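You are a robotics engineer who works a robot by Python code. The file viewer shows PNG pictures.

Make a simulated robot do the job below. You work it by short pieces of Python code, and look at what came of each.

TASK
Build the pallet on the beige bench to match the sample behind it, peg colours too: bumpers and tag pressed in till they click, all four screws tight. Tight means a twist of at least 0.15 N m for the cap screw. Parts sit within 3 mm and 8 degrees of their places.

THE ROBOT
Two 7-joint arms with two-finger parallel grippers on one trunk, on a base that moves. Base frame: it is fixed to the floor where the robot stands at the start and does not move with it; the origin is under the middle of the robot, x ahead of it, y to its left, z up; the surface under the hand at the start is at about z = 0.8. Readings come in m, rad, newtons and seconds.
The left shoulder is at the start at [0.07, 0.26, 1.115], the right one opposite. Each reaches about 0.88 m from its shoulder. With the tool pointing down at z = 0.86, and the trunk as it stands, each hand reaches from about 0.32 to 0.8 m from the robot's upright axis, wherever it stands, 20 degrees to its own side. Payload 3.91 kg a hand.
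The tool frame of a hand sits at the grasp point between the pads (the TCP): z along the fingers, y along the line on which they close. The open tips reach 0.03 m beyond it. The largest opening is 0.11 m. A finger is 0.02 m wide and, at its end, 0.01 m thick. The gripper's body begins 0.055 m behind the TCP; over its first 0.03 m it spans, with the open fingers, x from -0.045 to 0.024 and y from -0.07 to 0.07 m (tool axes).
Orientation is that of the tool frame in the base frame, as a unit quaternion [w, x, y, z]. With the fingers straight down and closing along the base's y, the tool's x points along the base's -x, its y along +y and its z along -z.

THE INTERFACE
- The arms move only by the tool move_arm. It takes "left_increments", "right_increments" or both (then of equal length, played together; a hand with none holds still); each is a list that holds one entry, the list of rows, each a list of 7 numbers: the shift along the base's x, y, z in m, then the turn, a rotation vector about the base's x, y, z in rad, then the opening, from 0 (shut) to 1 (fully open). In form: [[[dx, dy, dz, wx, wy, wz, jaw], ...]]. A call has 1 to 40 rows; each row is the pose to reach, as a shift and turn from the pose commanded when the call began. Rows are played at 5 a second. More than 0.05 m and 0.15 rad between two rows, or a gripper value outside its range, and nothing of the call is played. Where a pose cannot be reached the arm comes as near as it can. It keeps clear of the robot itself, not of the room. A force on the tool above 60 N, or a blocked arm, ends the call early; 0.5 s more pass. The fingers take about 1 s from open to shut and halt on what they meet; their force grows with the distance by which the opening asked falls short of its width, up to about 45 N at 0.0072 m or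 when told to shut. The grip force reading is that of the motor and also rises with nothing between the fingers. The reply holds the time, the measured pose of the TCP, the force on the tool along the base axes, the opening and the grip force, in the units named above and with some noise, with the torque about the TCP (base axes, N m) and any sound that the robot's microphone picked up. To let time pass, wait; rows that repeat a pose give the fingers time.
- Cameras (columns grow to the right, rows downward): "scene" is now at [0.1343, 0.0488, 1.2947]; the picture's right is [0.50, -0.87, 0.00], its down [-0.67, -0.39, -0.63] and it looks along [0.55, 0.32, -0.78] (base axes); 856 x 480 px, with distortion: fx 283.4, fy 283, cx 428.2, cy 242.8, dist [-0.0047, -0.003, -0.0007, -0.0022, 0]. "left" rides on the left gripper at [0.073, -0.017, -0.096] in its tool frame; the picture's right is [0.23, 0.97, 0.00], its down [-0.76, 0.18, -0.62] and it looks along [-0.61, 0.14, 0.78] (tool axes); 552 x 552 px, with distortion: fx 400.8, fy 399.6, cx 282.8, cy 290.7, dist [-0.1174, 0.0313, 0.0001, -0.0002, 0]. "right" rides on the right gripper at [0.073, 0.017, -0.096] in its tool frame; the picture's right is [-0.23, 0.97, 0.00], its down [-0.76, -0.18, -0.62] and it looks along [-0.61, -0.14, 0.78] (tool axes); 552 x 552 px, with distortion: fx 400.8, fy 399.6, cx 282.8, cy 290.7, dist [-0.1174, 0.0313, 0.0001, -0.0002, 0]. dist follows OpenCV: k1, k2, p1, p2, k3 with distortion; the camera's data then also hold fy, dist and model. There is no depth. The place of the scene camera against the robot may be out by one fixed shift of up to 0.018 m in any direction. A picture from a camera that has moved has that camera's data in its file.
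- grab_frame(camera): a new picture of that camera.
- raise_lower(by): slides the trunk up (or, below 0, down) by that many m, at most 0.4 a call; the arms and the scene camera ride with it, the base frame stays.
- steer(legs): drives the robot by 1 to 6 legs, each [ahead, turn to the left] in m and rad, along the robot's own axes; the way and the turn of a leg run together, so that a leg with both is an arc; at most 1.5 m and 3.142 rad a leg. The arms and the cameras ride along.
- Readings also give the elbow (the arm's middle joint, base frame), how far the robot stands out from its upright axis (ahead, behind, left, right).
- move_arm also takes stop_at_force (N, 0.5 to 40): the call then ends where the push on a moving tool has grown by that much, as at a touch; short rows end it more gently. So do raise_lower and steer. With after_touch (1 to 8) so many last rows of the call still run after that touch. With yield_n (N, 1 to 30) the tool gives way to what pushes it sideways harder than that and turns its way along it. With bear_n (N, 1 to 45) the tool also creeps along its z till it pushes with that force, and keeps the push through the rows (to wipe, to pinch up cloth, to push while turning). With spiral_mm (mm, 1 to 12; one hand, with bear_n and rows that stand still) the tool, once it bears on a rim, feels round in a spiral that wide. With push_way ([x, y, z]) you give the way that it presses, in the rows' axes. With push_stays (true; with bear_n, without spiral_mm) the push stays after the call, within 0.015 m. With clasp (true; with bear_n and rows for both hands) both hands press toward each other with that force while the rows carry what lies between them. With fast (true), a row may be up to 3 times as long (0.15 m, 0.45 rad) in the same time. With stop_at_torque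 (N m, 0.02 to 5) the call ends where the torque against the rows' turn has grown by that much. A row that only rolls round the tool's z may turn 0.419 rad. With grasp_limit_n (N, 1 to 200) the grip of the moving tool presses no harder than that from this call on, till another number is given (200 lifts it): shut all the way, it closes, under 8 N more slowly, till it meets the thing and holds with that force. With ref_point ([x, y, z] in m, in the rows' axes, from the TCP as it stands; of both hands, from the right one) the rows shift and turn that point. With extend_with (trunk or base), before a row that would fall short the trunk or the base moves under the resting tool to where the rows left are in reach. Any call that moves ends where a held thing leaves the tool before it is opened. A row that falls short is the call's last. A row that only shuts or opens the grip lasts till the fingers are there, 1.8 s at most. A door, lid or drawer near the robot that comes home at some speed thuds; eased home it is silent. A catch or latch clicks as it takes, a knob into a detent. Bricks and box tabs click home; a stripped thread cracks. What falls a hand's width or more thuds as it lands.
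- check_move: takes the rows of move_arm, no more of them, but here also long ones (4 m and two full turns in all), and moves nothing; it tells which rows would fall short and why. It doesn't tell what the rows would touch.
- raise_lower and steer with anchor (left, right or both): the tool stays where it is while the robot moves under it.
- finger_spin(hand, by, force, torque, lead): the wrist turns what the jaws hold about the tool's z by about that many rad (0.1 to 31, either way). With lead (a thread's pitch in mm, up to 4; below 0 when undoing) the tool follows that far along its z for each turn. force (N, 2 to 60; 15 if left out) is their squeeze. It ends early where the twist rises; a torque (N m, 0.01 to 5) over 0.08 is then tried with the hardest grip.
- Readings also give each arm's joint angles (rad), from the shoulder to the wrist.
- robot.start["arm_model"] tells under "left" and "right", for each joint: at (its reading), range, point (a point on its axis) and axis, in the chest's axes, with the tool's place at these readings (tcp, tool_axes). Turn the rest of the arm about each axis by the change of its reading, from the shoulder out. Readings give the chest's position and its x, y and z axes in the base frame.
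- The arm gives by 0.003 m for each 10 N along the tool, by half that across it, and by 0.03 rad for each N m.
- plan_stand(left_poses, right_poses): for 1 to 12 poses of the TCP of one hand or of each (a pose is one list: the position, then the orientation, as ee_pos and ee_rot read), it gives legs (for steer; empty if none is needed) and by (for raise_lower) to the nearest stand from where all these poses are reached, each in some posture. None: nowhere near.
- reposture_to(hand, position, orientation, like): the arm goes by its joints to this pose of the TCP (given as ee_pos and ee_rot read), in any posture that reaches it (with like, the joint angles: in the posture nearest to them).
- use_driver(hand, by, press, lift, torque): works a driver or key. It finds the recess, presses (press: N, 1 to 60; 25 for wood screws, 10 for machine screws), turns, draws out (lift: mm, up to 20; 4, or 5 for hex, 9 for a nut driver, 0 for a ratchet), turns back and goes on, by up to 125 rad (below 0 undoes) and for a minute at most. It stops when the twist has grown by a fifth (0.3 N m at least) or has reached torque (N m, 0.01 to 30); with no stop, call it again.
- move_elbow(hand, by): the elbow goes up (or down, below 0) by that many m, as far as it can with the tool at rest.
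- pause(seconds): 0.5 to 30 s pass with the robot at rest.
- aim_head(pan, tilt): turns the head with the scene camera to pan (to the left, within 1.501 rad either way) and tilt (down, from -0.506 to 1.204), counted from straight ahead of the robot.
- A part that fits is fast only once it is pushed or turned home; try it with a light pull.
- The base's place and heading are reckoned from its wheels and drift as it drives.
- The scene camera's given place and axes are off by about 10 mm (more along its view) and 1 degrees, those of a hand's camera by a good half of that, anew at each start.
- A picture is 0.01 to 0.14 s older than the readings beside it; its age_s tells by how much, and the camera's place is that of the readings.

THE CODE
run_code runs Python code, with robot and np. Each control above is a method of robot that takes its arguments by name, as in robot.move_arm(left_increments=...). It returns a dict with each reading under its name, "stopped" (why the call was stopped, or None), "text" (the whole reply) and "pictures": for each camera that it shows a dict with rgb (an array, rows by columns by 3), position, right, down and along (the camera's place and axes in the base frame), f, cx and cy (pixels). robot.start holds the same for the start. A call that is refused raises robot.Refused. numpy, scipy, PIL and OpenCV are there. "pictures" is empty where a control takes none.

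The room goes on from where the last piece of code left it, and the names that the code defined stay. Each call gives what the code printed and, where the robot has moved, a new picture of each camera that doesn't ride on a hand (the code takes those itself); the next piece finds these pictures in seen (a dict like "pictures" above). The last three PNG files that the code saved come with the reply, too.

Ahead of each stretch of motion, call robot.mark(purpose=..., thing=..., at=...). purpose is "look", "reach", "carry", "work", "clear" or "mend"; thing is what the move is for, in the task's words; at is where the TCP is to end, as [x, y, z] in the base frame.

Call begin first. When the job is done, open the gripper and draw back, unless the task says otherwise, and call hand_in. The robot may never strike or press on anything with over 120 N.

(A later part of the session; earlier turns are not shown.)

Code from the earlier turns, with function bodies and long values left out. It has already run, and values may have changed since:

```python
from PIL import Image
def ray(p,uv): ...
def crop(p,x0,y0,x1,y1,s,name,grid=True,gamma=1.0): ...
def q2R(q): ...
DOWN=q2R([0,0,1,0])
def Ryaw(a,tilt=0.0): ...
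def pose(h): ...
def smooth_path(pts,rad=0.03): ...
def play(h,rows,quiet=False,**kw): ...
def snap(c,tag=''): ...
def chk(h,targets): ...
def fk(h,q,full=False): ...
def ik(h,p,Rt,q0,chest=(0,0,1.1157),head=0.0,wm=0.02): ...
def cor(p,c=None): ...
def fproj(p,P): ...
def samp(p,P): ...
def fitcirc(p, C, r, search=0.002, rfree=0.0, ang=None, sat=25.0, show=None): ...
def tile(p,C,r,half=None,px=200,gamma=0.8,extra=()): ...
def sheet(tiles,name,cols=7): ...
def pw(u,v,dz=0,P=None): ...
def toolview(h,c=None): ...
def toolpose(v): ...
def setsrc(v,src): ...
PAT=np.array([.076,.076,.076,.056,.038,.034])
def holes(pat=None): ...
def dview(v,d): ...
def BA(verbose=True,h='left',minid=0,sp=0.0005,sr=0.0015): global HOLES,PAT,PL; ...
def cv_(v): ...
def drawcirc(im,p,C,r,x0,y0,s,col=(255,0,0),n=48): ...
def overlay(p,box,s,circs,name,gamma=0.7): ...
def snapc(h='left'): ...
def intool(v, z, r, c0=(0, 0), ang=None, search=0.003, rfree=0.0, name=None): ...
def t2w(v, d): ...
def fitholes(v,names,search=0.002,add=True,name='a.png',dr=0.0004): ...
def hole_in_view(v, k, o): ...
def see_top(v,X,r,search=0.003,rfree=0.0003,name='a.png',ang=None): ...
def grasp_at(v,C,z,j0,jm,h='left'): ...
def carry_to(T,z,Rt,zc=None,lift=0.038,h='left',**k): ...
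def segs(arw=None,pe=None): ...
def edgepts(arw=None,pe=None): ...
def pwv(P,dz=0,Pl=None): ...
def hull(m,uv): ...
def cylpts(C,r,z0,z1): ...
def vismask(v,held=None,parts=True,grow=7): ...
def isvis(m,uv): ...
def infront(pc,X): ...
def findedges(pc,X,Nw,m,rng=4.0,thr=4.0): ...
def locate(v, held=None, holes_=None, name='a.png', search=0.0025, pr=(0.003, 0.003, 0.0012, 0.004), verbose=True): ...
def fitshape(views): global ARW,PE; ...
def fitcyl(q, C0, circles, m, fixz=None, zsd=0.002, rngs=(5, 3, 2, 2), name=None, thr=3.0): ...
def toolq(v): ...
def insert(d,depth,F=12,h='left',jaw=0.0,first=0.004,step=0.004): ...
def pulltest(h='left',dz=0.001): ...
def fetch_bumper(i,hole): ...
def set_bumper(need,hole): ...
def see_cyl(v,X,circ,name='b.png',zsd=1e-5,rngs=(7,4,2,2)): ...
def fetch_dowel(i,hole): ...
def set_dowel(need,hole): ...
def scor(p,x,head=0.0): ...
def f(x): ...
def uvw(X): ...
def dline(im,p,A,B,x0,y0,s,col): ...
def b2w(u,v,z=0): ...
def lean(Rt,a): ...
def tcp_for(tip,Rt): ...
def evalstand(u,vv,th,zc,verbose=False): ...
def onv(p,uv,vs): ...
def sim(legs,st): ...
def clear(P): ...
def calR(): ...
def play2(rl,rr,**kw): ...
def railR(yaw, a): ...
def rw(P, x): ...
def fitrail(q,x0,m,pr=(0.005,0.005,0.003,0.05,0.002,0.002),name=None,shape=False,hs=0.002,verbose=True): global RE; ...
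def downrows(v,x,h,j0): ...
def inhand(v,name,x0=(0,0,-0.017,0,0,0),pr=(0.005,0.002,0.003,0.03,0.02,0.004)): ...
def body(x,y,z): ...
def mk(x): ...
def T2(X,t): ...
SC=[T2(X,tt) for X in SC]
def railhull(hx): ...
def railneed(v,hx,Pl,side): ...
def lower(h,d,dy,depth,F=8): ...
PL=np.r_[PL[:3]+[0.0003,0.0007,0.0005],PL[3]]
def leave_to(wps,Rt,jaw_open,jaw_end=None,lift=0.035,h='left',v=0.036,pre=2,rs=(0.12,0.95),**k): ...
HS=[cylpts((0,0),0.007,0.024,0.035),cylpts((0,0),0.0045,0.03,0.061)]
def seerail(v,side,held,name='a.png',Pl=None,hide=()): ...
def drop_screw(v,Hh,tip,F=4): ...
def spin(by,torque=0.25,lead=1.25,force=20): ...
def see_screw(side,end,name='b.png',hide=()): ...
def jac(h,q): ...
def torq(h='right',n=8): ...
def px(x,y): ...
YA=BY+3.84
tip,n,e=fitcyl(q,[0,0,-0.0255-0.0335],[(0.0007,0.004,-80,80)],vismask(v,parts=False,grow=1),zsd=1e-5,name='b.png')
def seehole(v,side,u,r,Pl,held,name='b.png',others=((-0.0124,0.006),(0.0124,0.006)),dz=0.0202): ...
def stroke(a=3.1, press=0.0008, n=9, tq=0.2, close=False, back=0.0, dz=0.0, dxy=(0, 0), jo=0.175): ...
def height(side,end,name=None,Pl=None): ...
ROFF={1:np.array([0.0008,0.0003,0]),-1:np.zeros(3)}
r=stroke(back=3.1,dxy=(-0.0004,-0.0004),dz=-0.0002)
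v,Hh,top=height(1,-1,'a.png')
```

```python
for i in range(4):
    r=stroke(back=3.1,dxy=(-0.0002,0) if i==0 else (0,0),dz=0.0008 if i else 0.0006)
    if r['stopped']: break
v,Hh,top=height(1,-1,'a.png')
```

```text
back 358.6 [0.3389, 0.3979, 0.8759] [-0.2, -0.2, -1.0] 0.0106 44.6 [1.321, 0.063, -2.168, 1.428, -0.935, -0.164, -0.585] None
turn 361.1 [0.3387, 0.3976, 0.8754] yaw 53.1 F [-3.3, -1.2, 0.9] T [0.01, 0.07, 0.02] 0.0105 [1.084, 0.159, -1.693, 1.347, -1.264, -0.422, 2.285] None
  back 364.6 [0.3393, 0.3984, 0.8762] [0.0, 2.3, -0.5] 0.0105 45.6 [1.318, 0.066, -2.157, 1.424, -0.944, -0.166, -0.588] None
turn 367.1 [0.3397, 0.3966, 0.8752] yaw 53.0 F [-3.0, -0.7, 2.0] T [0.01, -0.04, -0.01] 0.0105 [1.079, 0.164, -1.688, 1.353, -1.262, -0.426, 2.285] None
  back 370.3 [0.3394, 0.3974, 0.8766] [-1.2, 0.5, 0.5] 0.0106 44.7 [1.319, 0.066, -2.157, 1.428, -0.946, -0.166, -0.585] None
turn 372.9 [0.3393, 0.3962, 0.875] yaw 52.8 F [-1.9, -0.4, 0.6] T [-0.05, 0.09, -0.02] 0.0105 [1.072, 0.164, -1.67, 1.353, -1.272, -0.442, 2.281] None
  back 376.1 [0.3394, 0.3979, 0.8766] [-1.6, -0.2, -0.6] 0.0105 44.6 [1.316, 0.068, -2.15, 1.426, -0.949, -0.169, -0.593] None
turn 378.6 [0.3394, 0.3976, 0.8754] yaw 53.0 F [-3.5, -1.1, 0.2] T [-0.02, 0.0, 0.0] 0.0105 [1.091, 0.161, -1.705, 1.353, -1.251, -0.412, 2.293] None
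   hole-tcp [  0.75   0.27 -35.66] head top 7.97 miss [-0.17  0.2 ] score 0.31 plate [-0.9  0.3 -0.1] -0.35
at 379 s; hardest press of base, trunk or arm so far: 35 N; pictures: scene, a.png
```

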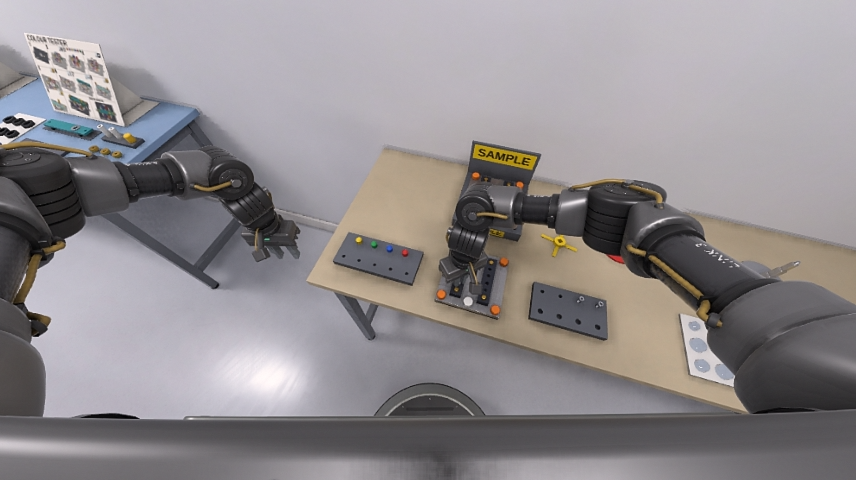

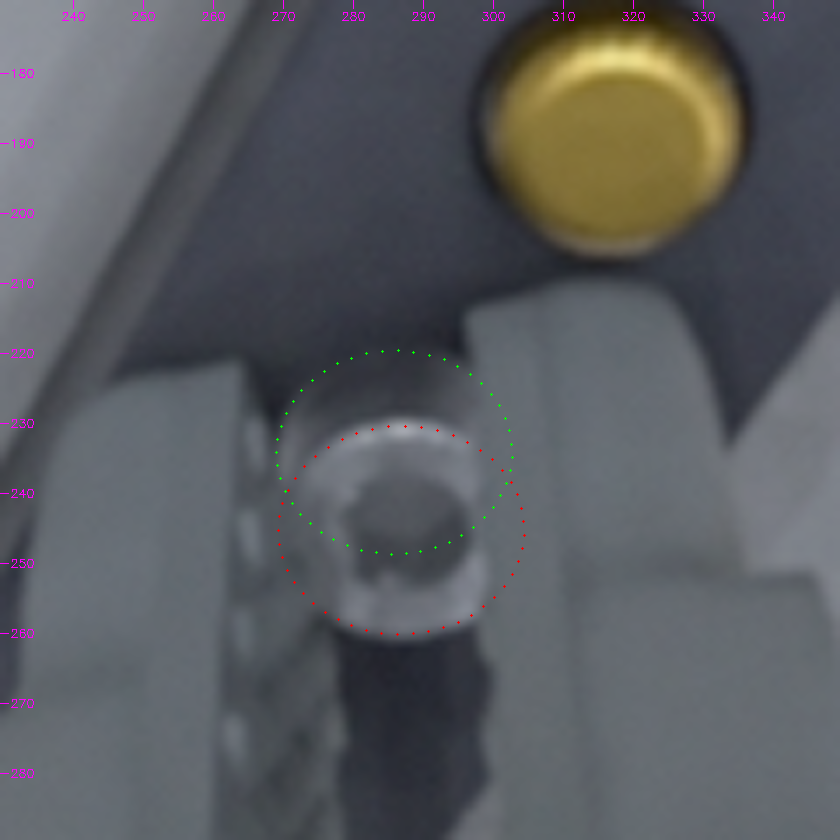

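```python
r=stroke(back=3.1,dxy=(-0.0002,0),dz=0.0001,tq=0.17)
v,Hh,top=height(1,-1,'a.png')
```

```text
back 381.9 [0.3396, 0.399, 0.8755] [-1.8, 1.0, 0.9] 0.0105 45.4 [1.323, 0.063, -2.171, 1.428, -0.932, -0.161, -0.583] None
turn 384.4 [0.3391, 0.397, 0.8736] yaw 53.0 F [-1.5, -1.0, 0.3] T [-0.02, 0.09, 0.01] 0.0105 [1.072, 0.164, -1.67, 1.353, -1.274, -0.443, 2.279] None
   hole-tcp [  0.69  -0.07 -34.8 ] head top 7.29 miss [-0.17  0.2 ] score 0.3 plate [-1.1 -0.4 -1.1] 0.0
at 384 s; hardest press of base, trunk or arm so far: 35 N; pictures: scene, a.png
```

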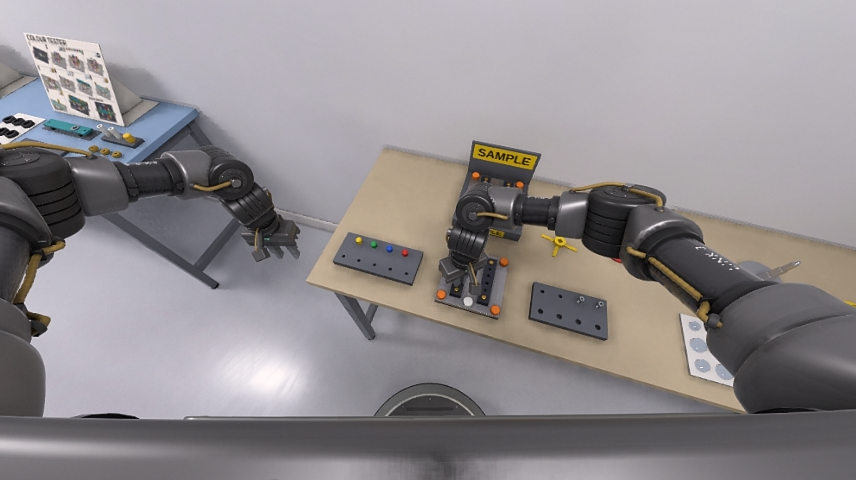

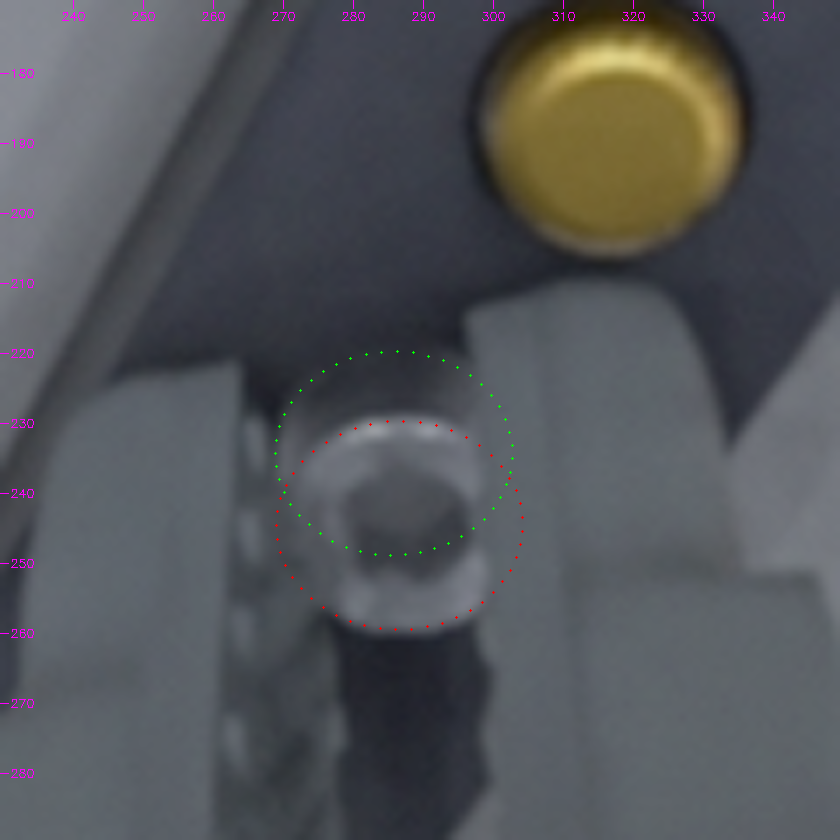

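```python
def final(back,down,a=1.35,n=18,tq=0.22,dxy=(0,0),jo=0.175):
    nb=max(1,int(np.ceil(back/0.40)))
    rows=[[0,0,0,0,0,0,jo]]+[[0,0,0,0,0,back*(i+1)/nb,jo] for i in range(nb)]
    if down or any(dxy): rows+=[[float(dxy[0]),float(dxy[1]),-float(down),0,0,back,jo]]*2
    rows+=[rows[-1][:6]+[0]]
    r=play('right',rows,quiet=True); print('  back',r['time'],r['right_ee_pos'],r['right_contact_force'],r['right_torque'],r['right_finger_gap'],r['right_finger_force'],r['stopped'])
    y0=(q2R(r['right_ee_rot'])*DOWN.inv()).as_euler('zyx',degrees=True)[0]; vb=snapc('right')
    r=play('right',[[0,0,0,0,0,-a*(i+1)/n,0] for i in range(n)],quiet=True,stop_at_torque=tq)
    y1=(q2R(r['right_ee_rot'])*DOWN.inv()).as_euler('zyx',degrees=True)[0]
    print('turn',r['time'],r['right_ee_pos'],'turned',round((y0-y1)%360,1),'F',r['right_contact_force'],'T',r['right_torque'],r['right_finger_gap'],r['right_joint angles'],r['stopped'])
    return r,vb,np.radians((y0-y1)%360)
r,vb,an=final(3.1,0.0025)
v,Hh,top=height(1,-1,'a.png')
Image.fromarray(np.hstack([crop(w,255,215,320,280,8,'b.png',gamma=0.6,grid=False) for w in (vb,v)])).save('b.png')
```

```text
back 387.8 [0.3408, 0.3982, 0.8721] [-2.0, 1.2, 0.3] [0.02, -0.02, -0.01] 0.0115 45.5 None
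turn 391.7 [0.3408, 0.398, 0.8726] turned 77.5 F [-0.8, -0.5, 3.0] T [0.01, -0.03, 0.01] 0.0103 [1.157, 0.141, -1.84, 1.37, -1.168, -0.337, 0.597] None
   hole-tcp [  0.5   -0.08 -33.48] head top 9.17 miss [1.78 2.01] score 0.19 plate [ 0.4  0.5 -0.7] -0.13
at 392 s; hardest press of base, trunk or arm so far: 35 N; pictures: scene, a.png, b.png
```

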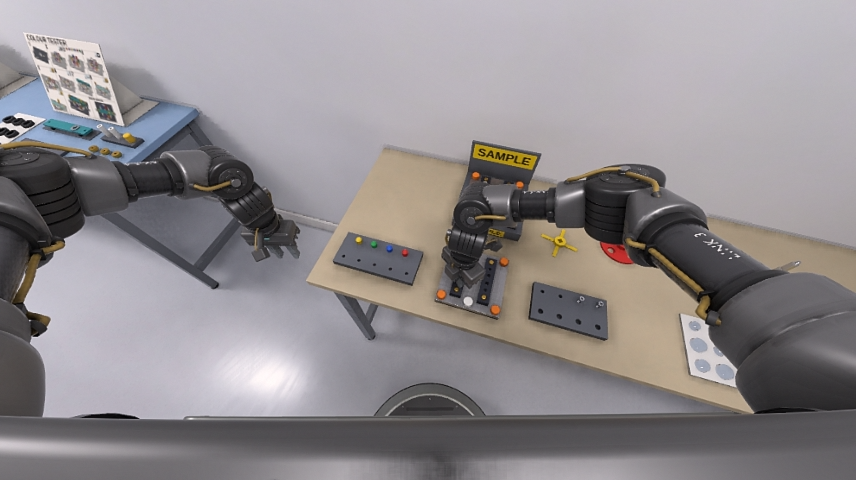

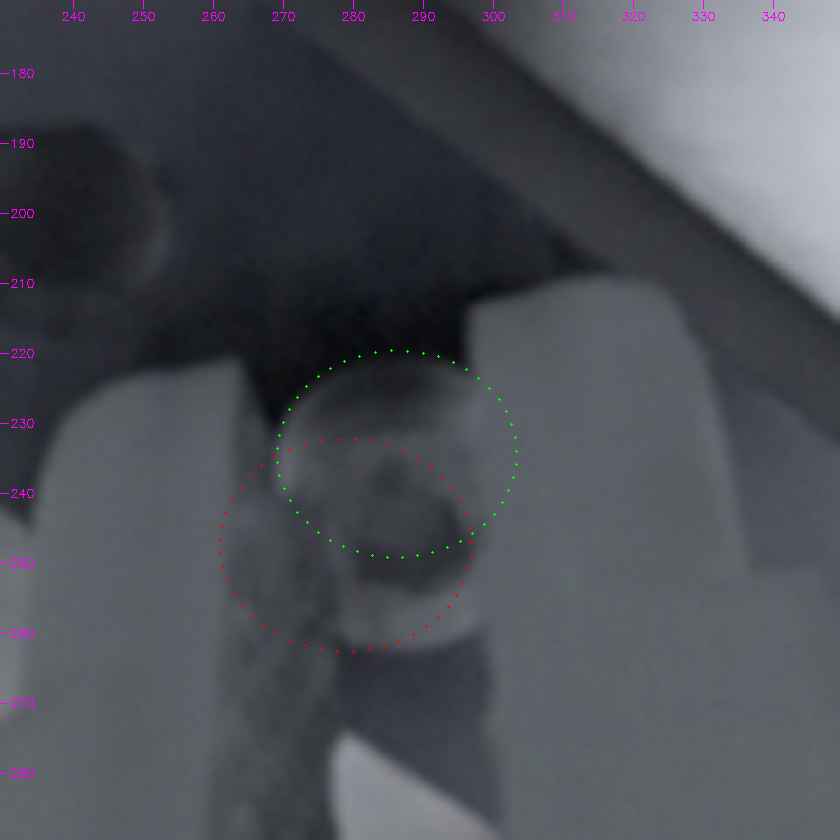

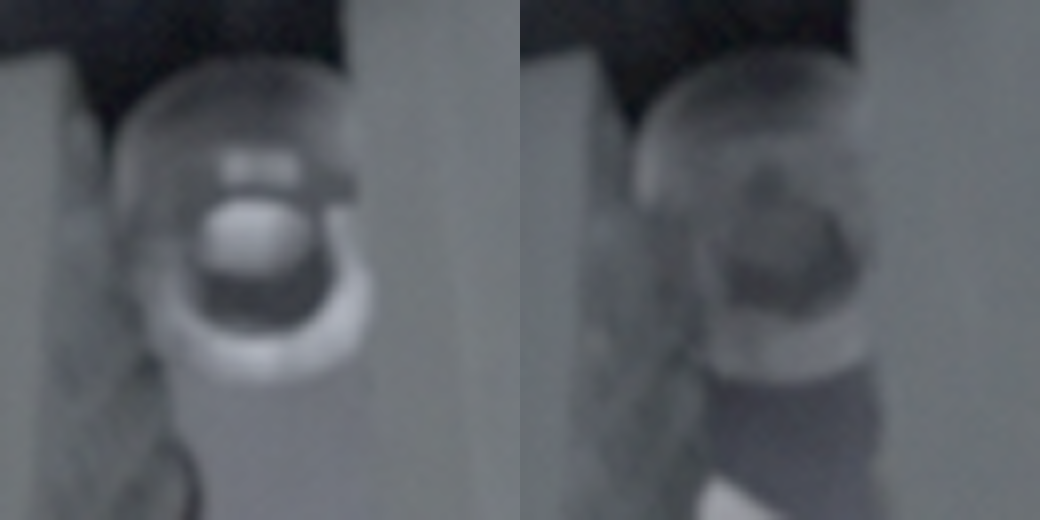

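```python
r,vb,an=final(1.35,0.0006,tq=0.10)
v=snapc('right')
Image.fromarray(np.hstack([crop(w,255,215,320,280,8,'b.png',gamma=0.5,grid=False) for w in (vb,v)])).save('b.png')
```

```text
back 394.2 [0.3406, 0.3982, 0.8717] [-0.4, 0.8, -0.5] [-0.02, 0.02, -0.02] 0.0117 44.8 None
turn 398.3 [0.3397, 0.398, 0.8714] turned 77.1 F [-1.7, -0.9, 0.4] T [0.06, -0.01, 0.0] 0.0117 [1.145, 0.143, -1.826, 1.36, -1.169, -0.342, 0.583] None
at 398 s; hardest press of base, trunk or arm so far: 35 N; pictures: scene, b.png
```

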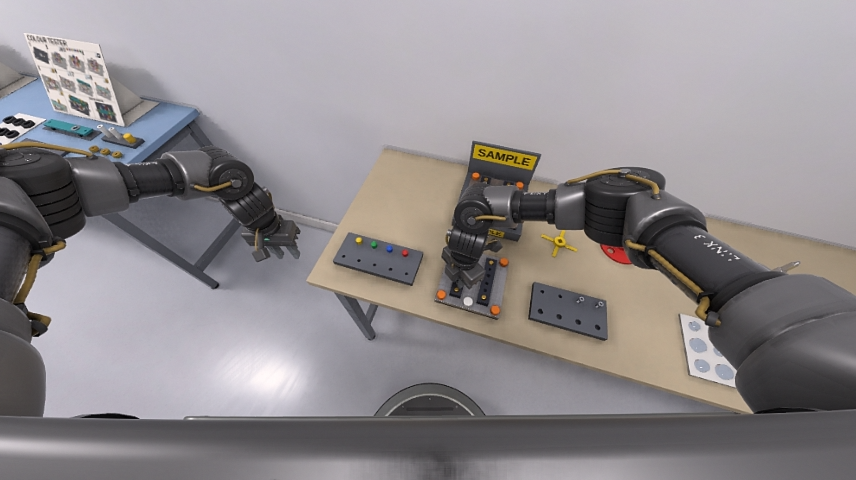

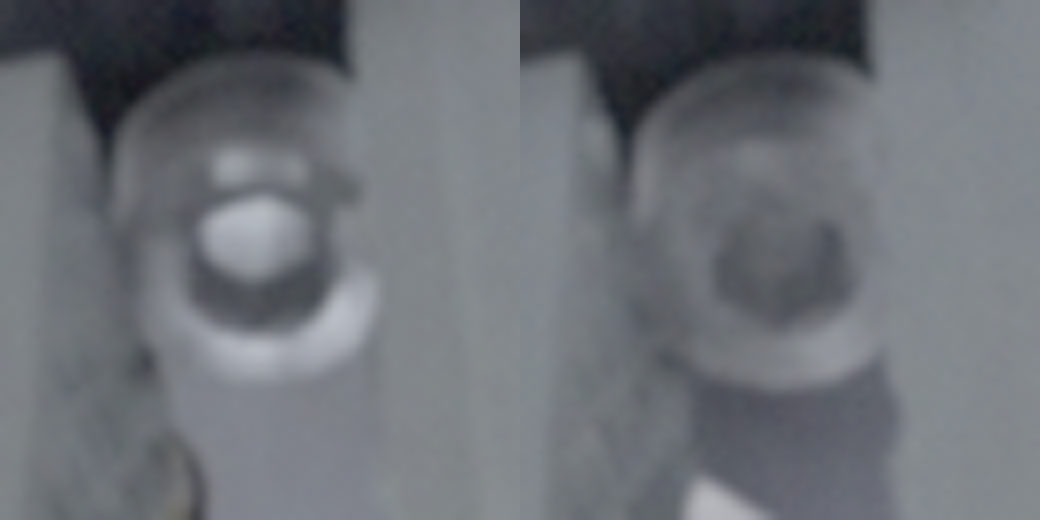

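```python
ims=[]
for i in range(3):
    r,vb,an=final(1.35,0.0,tq=0.2,n=14)
    v=snapc('right'); ims.append(np.hstack([crop(w,255,215,320,280,6,'b.png',gamma=0.5,grid=False) for w in (vb,v)]))
    if r['stopped']: break
Image.fromarray(np.vstack(ims)).save('b.png')
```

```text
back 400.6 [0.3396, 0.3979, 0.8709] [-0.8, 0.3, -0.2] [0.03, 0.06, 0.04] 0.0121 44.9 None
turn 405.6 [0.3402, 0.3978, 0.871] turned 74.1 F [-1.1, -1.0, 1.1] T [-0.01, 0.02, -0.13] 0.0116 [1.148, 0.141, -1.834, 1.358, -1.166, -0.335, 0.527] stopped in row 14 (right hand): the torque grew by the amount asked; the commanded pose is now the measured one
at 406 s; hardest press of base, trunk or arm so far: 35 N; pictures: scene, b.png
```

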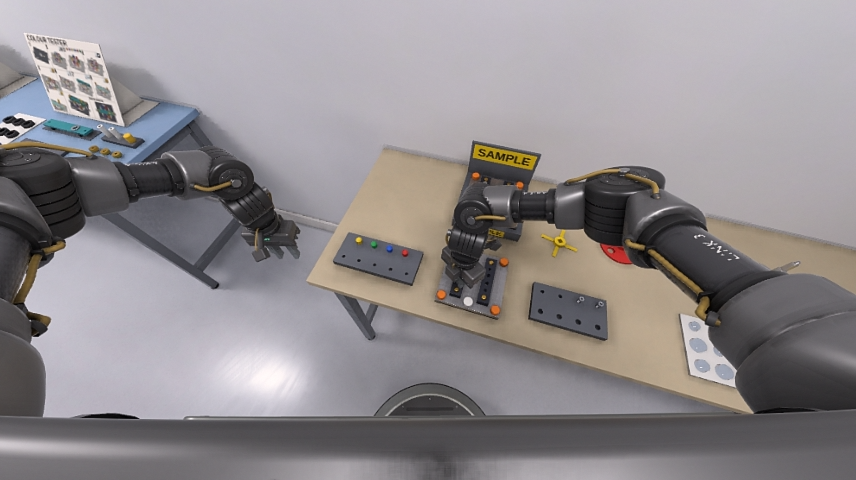

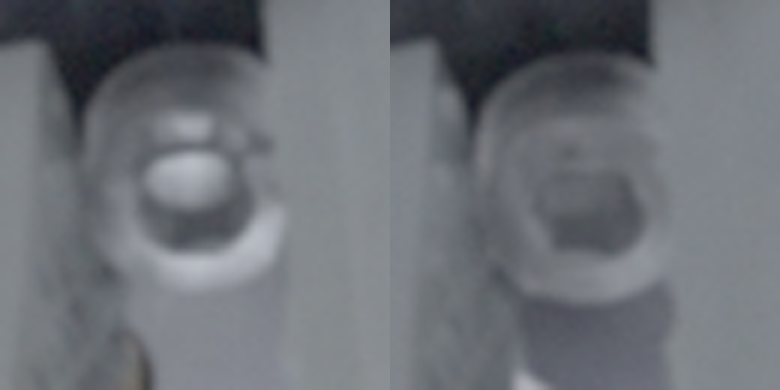

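```python
def snug(a=0.24,n=6,tq=0.25):
    y0=(pose('right')[1]*DOWN.inv()).as_euler('zyx',degrees=True)[0]
    r=play('right',[[0,0,0,0,0,-a*(i+1)/n,0] for i in range(n)],quiet=True,stop_at_torque=tq)
    y1=(q2R(r['right_ee_rot'])*DOWN.inv()).as_euler('zyx',degrees=True)[0]
    print('snug',r['time'],r['right_ee_pos'],'turned',round((y0-y1)%360,1),'F',r['right_contact_force'],'T',r['right_torque'],r['right_finger_gap'],r['stopped']); return r
vb=snapc('right'); r=snug(); v=snapc('right')
Image.fromarray(np.hstack([crop(w,255,215,320,280,8,'b.png',gamma=0.5,grid=False) for w in (vb,v)])).save('b.png')
crop(v,100,60,480,380,3,'a.png',gamma=0.6)
```

```text
snug 406.8 [0.341, 0.3967, 0.8716] turned 4.1 F [-0.6, -1.1, 0.1] T [0.05, -0.04, -0.07] 0.0117 stopped in row 3 (right hand): the torque grew by the amount asked; the commanded pose is now the measured one
at 407 s; hardest press of base, trunk or arm so far: 35 N; pictures: scene, b.png, a.png
```

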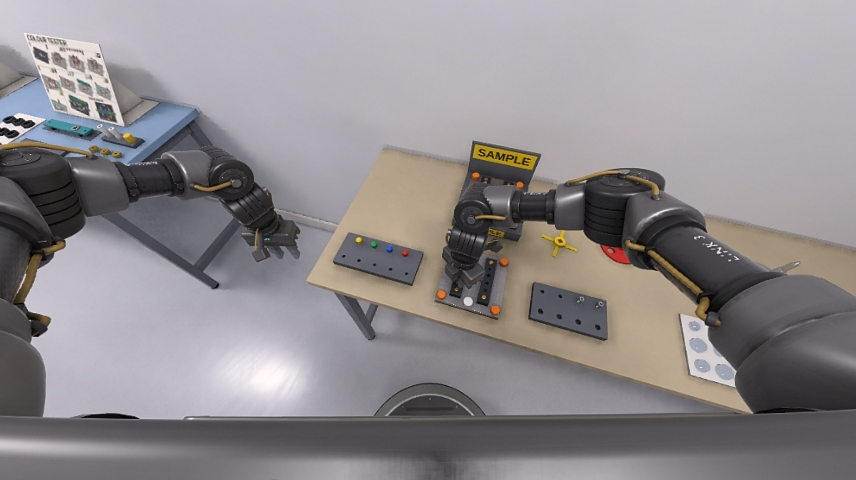

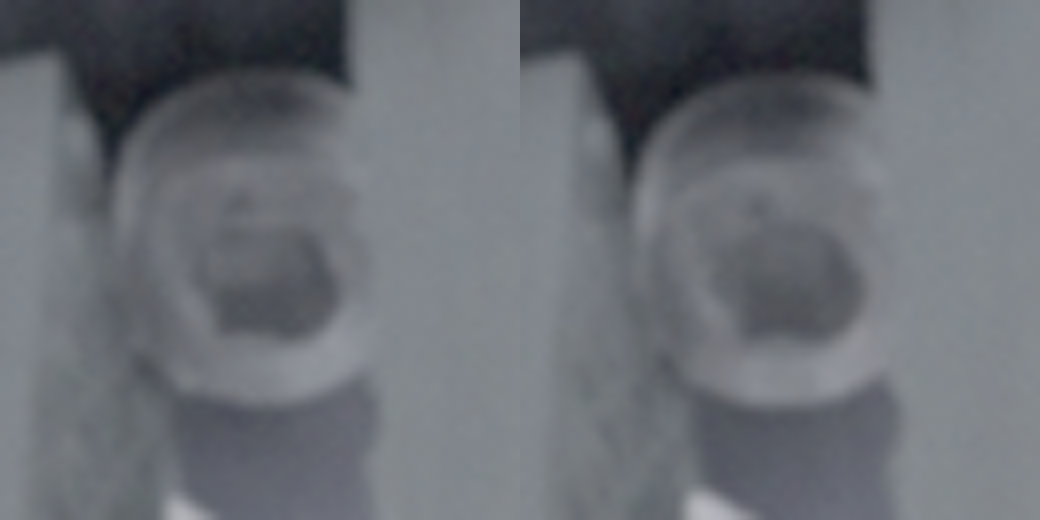

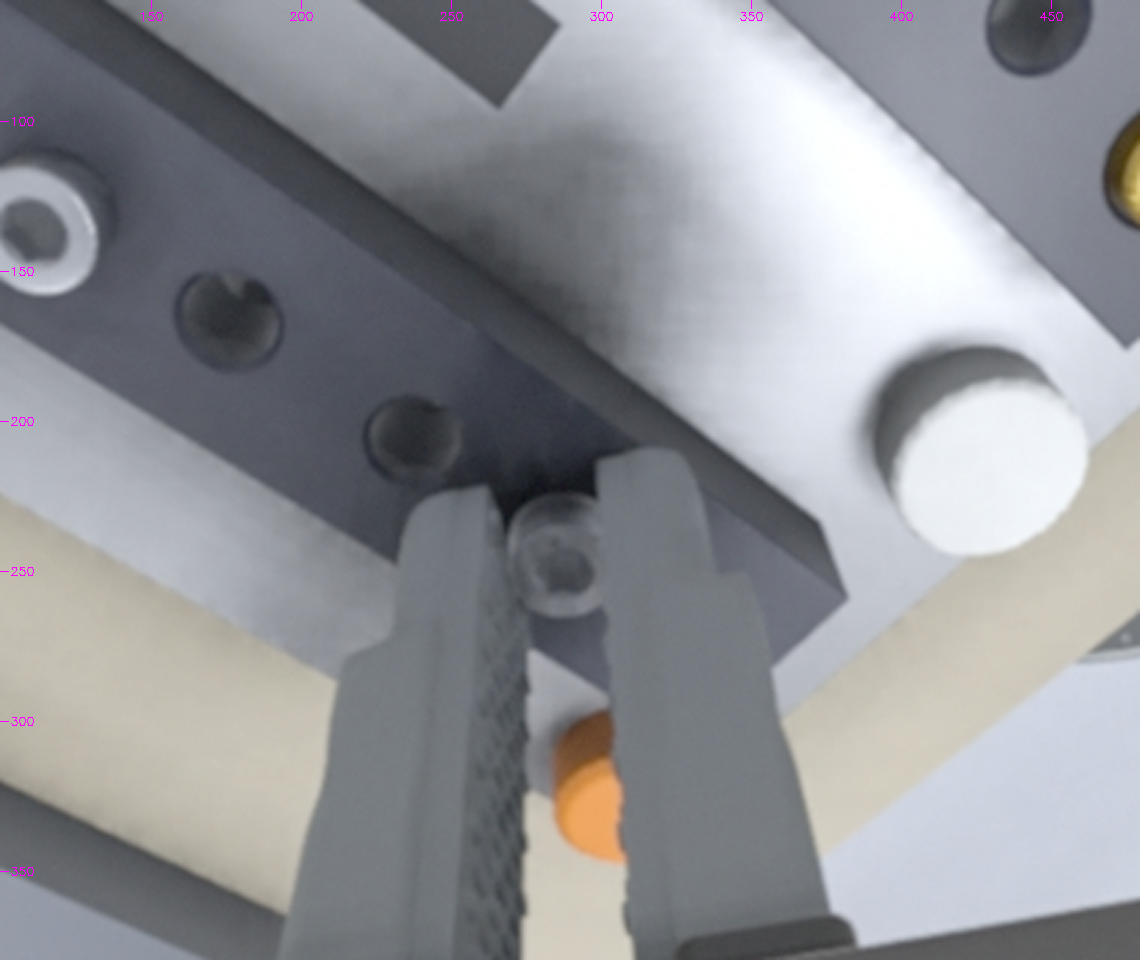

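```python
r,vb,an=final(0.8,0.0,a=0.5,n=10,tq=0.24)
v=snapc('right')
Image.fromarray(np.hstack([crop(w,255,215,320,280,8,'b.png',gamma=0.5,grid=False) for w in (vb,v)])).save('b.png')
```

```text
back 408.8 [0.3393, 0.3985, 0.871] [-0.5, 0.4, 0.0] [0.0, 0.11, 0.0] 0.0122 45.1 None
turn 412.4 [0.3406, 0.3975, 0.8713] turned 28.6 F [-0.1, -0.1, 0.6] T [0.0, -0.01, 0.14] 0.0113 [1.175, 0.133, -1.881, 1.363, -1.138, -0.304, 0.314] None
at 412 s; hardest press of base, trunk or arm so far: 35 N; pictures: scene, b.png
```

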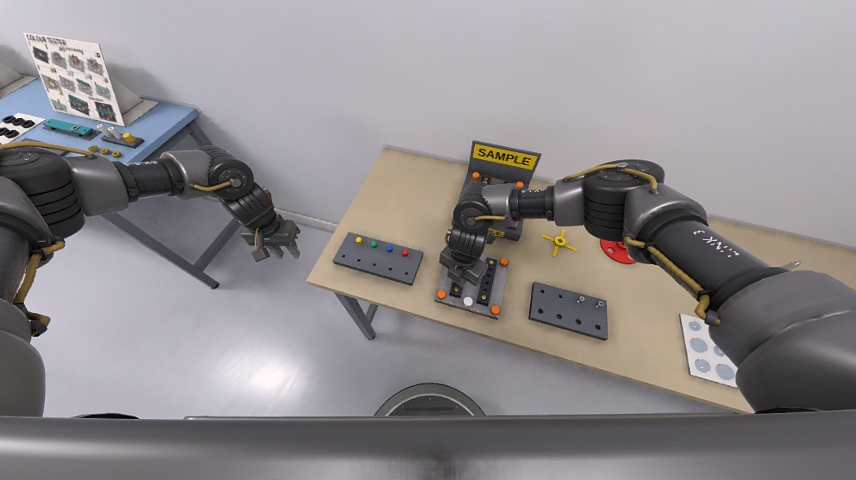

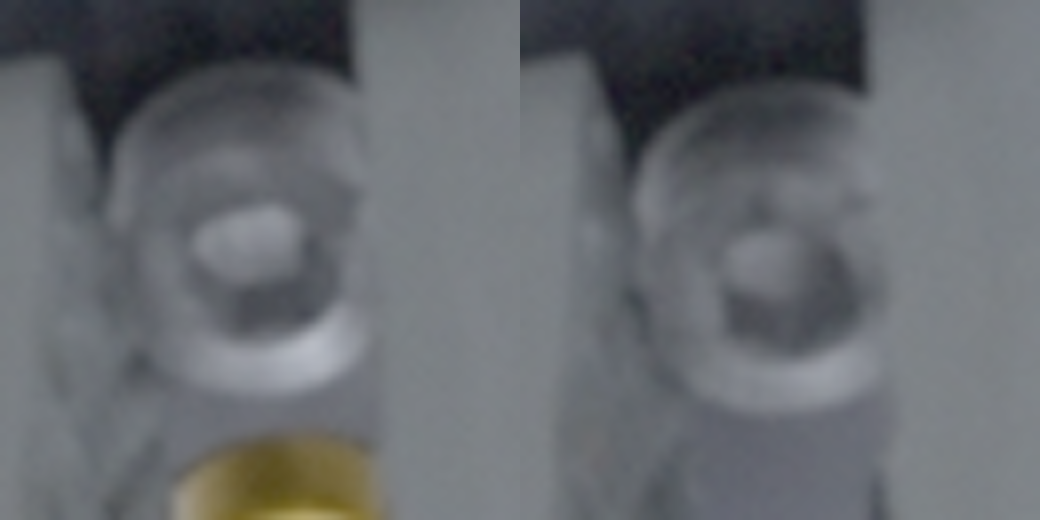

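```python
r,vb,an=final(0.85,0.0,a=0.9,n=3,tq=0.30)
v=snapc('right')
Image.fromarray(np.hstack([crop(w,255,215,320,280,8,'b.png',gamma=0.5,grid=False) for w in (vb,v)])).save('b.png')
Pl=locate(v,[cylpts((0,0),0.0075,0.018,0.040)],[],name=None)
```

```text
back 414.7 [0.3404, 0.3966, 0.8712] [-0.2, 0.4, -0.6] [-0.06, -0.03, 0.05] 0.0114 44.6 None
turn 416.1 [0.3409, 0.3971, 0.871] turned 51.6 F [0.7, -1.0, -0.6] T [-0.04, 0.01, 0.16] 0.0113 [1.162, 0.134, -1.857, 1.356, -1.155, -0.318, 0.353] None
plate-PL mm [-0.49 -0.63 -0.48] deg -0.3 sd [0.11 0.1  0.29] edges 74 []
at 416 s; hardest press of base, trunk or arm so far: 35 N; pictures: scene, b.png
```

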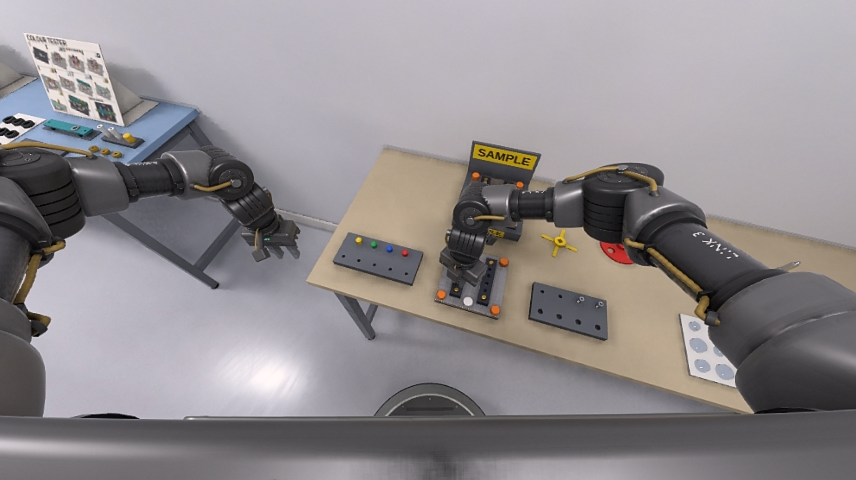

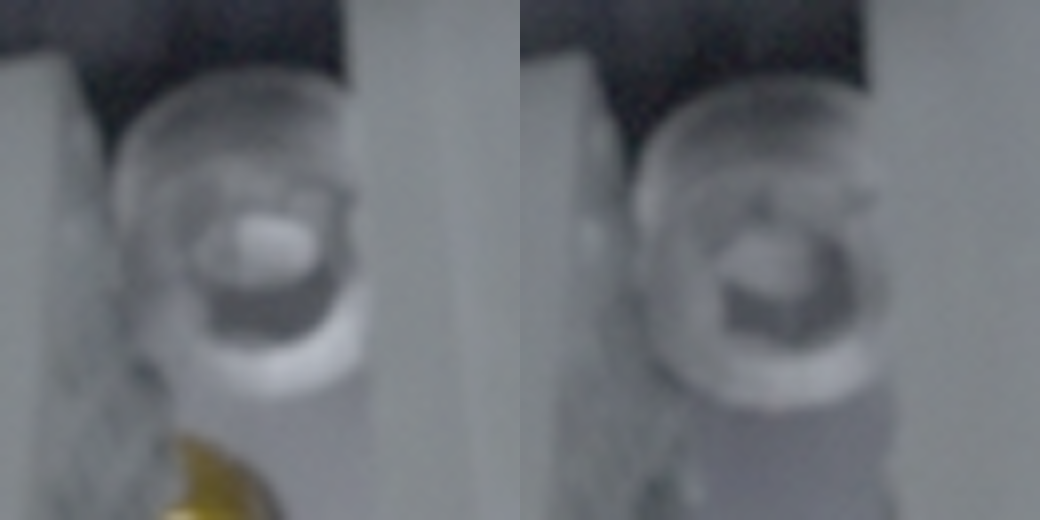

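```python
X=SC[2]+[-0.0008,-0.001,0]
robot.mark(purpose='reach',thing='third screw',at=[float(X[0]),float(X[1]),0.876])
r=leave_to([(X[0],X[1],0.905),(X[0],X[1],0.876)],Ryaw(YA),0.19,0.26,lift=0.036,h='right',n=15,rs=(0.1,0.95))
print(r['right_joint angles'])
v=snapc('right'); C,rf=see_top(v,[X[0],X[1],0.836],0.0064,search=0.004)
```

```text
right t 420.2 pos [0.4562, 0.0791, 0.8759] ypr [-1.2933e+02 -5.0000e-02 -1.0000e-01] F [-0.2, -1.1, 0.4] T [0.02, -0.03, -0.04] gap 0.0292 gf 0.1 | stopped: None ["right joints allow a turn about the tool's z of: [4.363, -1.92]", 'hardest press of base, trunk or arm so far: 35 N', 'stops so far: 2']
[1.288, 0.906, -2.131, 1.676, -0.803, -0.246, -1.244]
top [0.4546 0.0797 0.836 ] r 0.00617 score 0.65 from tcp mm [ -1.6   0.6 -39.9]
at 420 s; hardest press of base, trunk or arm so far: 35 N; pictures: scene, a.png
```

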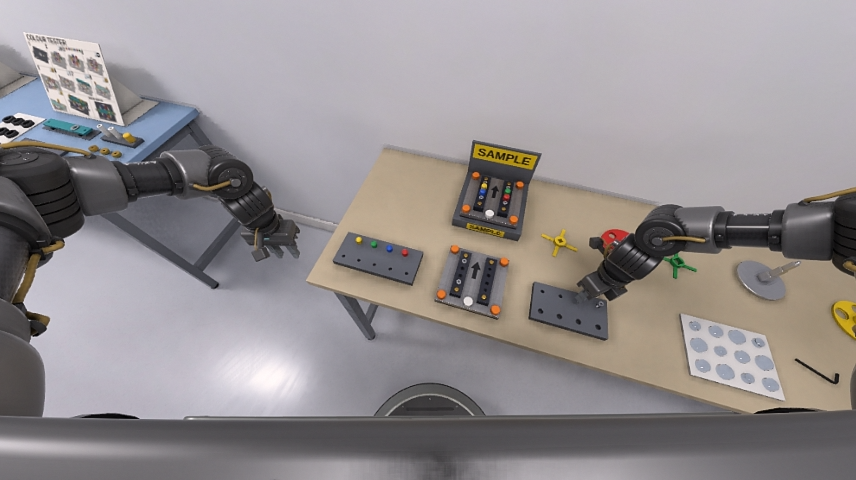

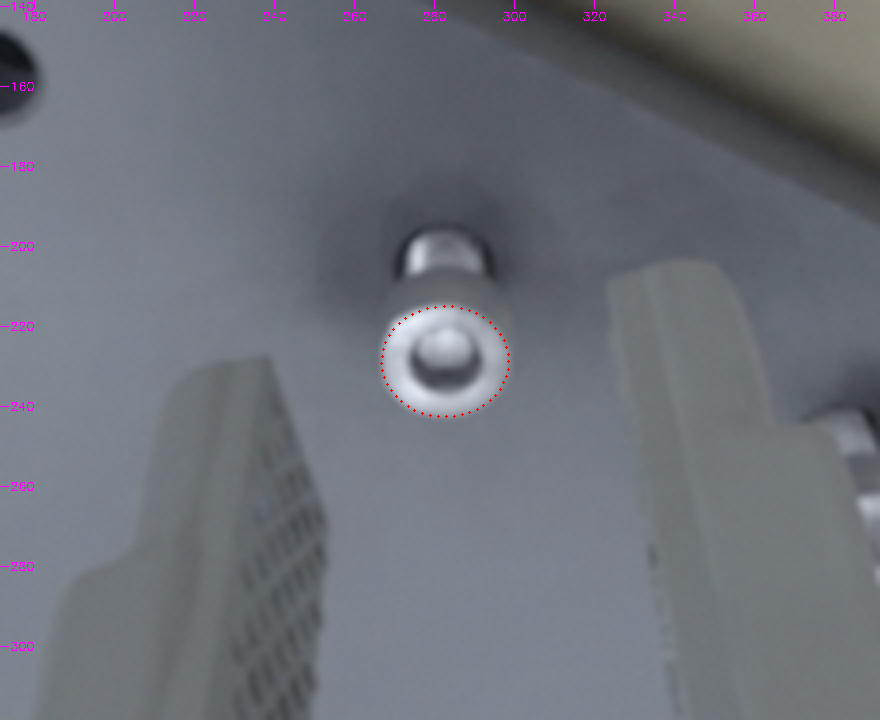

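```python
robot.mark(purpose='reach',thing='third screw',at=[float(C[0]),float(C[1]),0.8618])
r=grasp_at(v,C,0.8618,0.26,0.18,h='right')
assert 0.009<r['right_finger_gap']<0.0135
T=pw(PAT[5],-PAT[4])+[0.0003,0.0003,0]
robot.mark(purpose='carry',thing='third screw',at=[float(T[0]),float(T[1]),0.905])
r=carry_to(T,0.905,Ryaw(YA),lift=0.056,h='right')
print(r['right_joint angles'])
v=snapc('right')
Pl=locate(v,HS,[],name=None)
q=toolq(v)
tip,n,e=fitcyl(q,[0,0,-0.0255-0.0335],[(0.0007,0.004,-80,80)],vismask(v,parts=False,grow=1),zsd=1e-5,name='a.png'); print('tip',np.round(tip*1e3,2),n,e)
Hh=seehole(v,-1,PAT[5],0.0052,Pl,HS)
print('hole - tip',np.round((Hh-v['tcp']-t2w(v,tip))*1e3,2))
crop(v,0,0,552,420,2,'c.png',gamma=0.7)
```

```text
right t 422.0 pos [0.4544, 0.0804, 0.8614] ypr [-1.2943e+02  5.0000e-02 -1.5000e-01] F [-0.4, -0.1, 0.8] T [0.01, -0.02, -0.02] gap 0.0116 gf 44.8 | stopped: None ["right joints allow a turn about the tool's z of: [4.538, -1.92]", 'hardest press of base, trunk or arm so far: 35 N', 'stops so far: 2']
right t 425.1 pos [0.4201, 0.3354, 0.9053] ypr [-1.2892e+02 -1.0000e-02  5.1000e-01] F [-0.2, 0.4, 0.3] T [-0.01, 0.01, -0.01] gap 0.0116 gf 44.8 | stopped: None ["right joints allow a turn about the tool's z of: [4.014, -2.443]", 'hardest press of base, trunk or arm so far: 35 N', 'stops so far: 2']
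[1.332, 0.323, -2.002, 1.47, -1.037, -0.178, -0.829]
plate-PL mm [-0.06  0.56 -0.56] deg -0.1 sd [0.14 0.09 0.31] edges 129 []
tip [  0.93   0.29 -59.  ] 33 0.01432044008822616
target off mm [0.7  0.23 0.  ] 0.67
hole - tip [ 1.72  1.06 -6.99]
at 425 s; hardest press of base, trunk or arm so far: 35 N; pictures: scene, a.png, b.png, c.png
```

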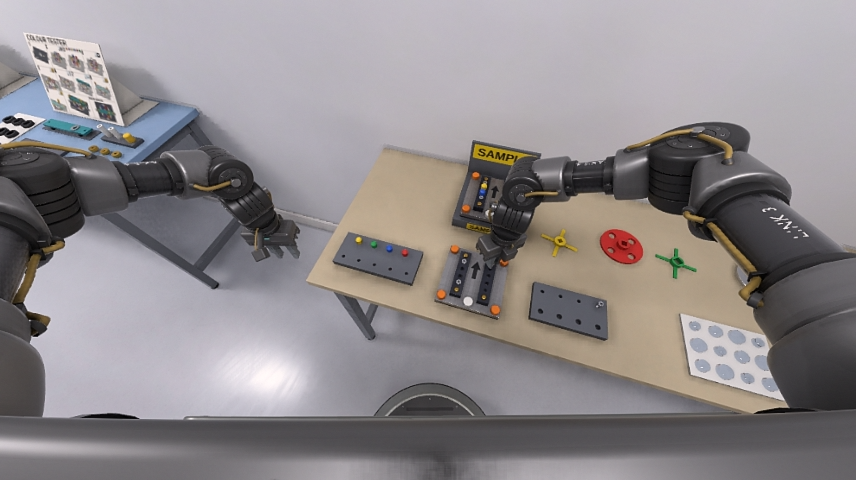

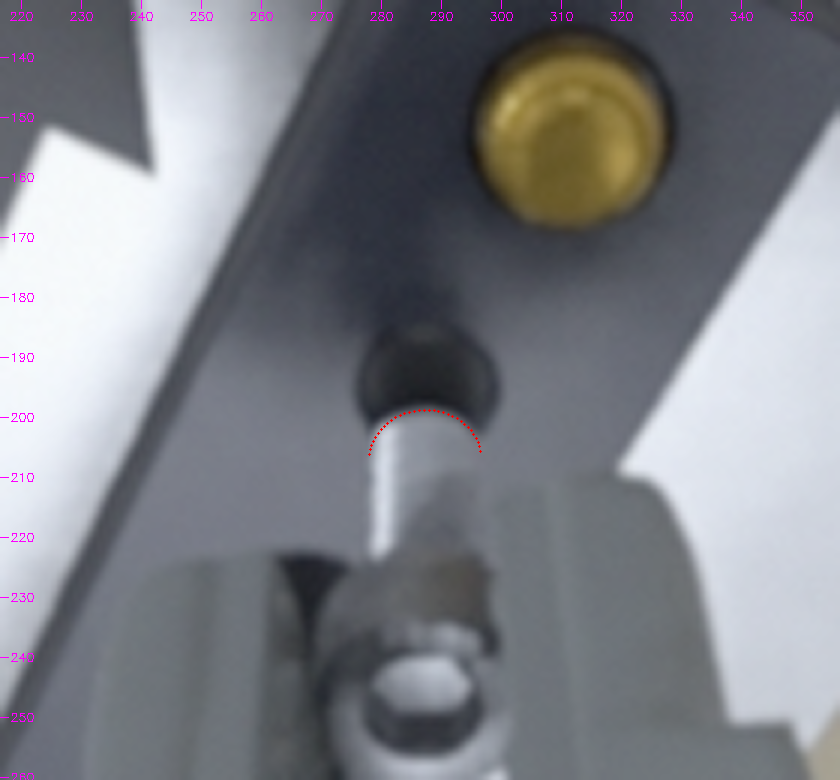

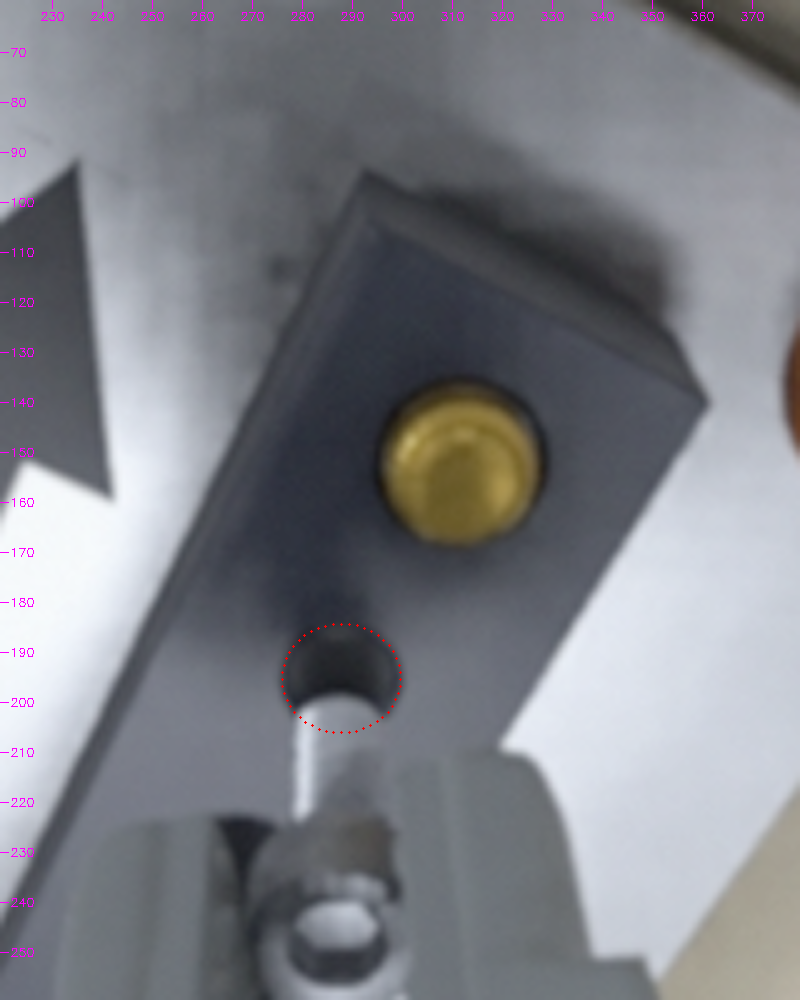

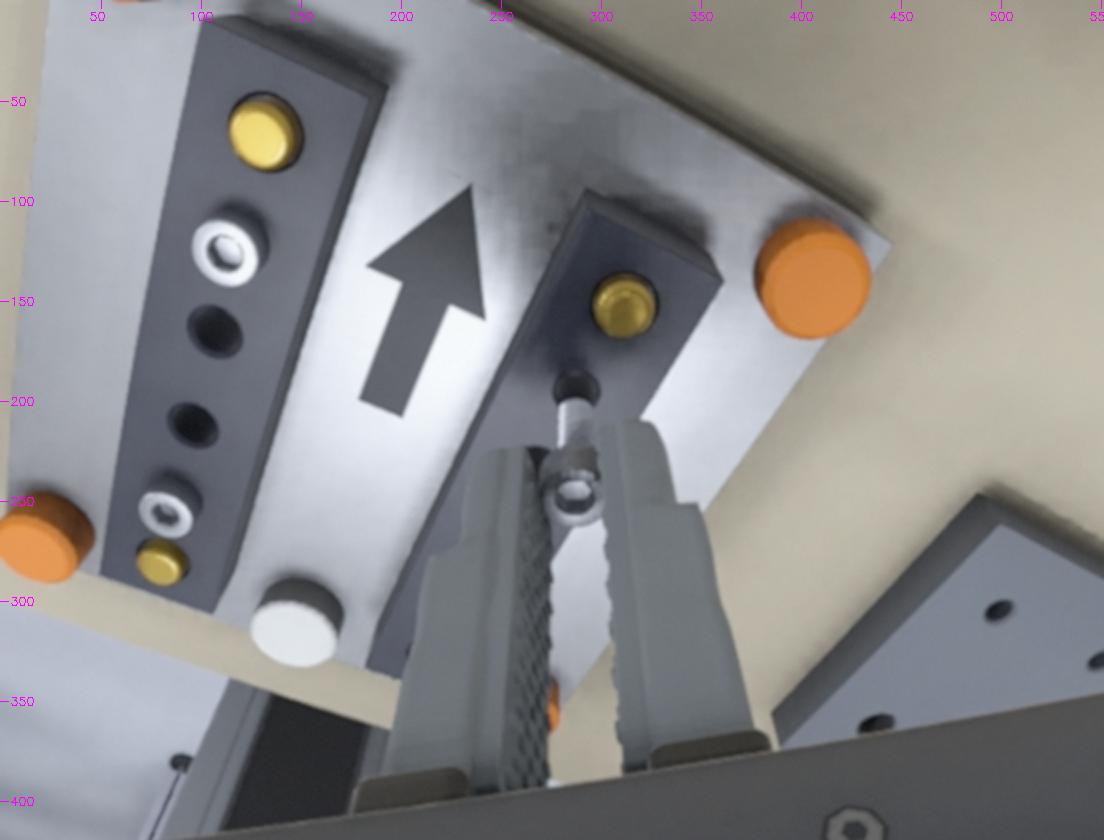

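```python
robot.mark(purpose='carry',thing='third screw',at=[float(Hh[0]),float(Hh[1]),0.877])
r=drop_screw(v,Hh,tip)
ROFF[-1]=np.array([0.0007,0.0002,0])
v,Hh,top=height(-1,1,'a.png')
```

```text
need [ 1.72  1.06 -6.99]
right t 426.6 pos [0.4228, 0.3381, 0.8949] ypr [-1.2892e+02 -1.0000e-02  5.1000e-01] F [-0.2, -0.2, 0.2] T [0.01, 0.0, 0.01] gap 0.0117 gf 45.0 | stopped: stopped in row 5 (right hand): the force on the tool changed by as much as was asked; the commanded pose now lies on the row's line, as far along as the tool got ["right joints allow a turn about the tool's z of: [4.014, -2.443]", 'hardest press of base, trunk or arm so far: 35 N', 'stops so far: 2', "stopped in row 5 (right hand): the force on the tool changed by as much as was asked; the commanded pose now lies on the row's line, as far along as the tool got"]
   hole-tcp [ -0.92  -0.95 -55.54] head top 13.87 miss [-1.19  1.6 ] score 0.26 plate [ 0.3  1.6 -0.5] -0.08
at 427 s; hardest press of base, trunk or arm so far: 35 N; pictures: scene, a.png
```

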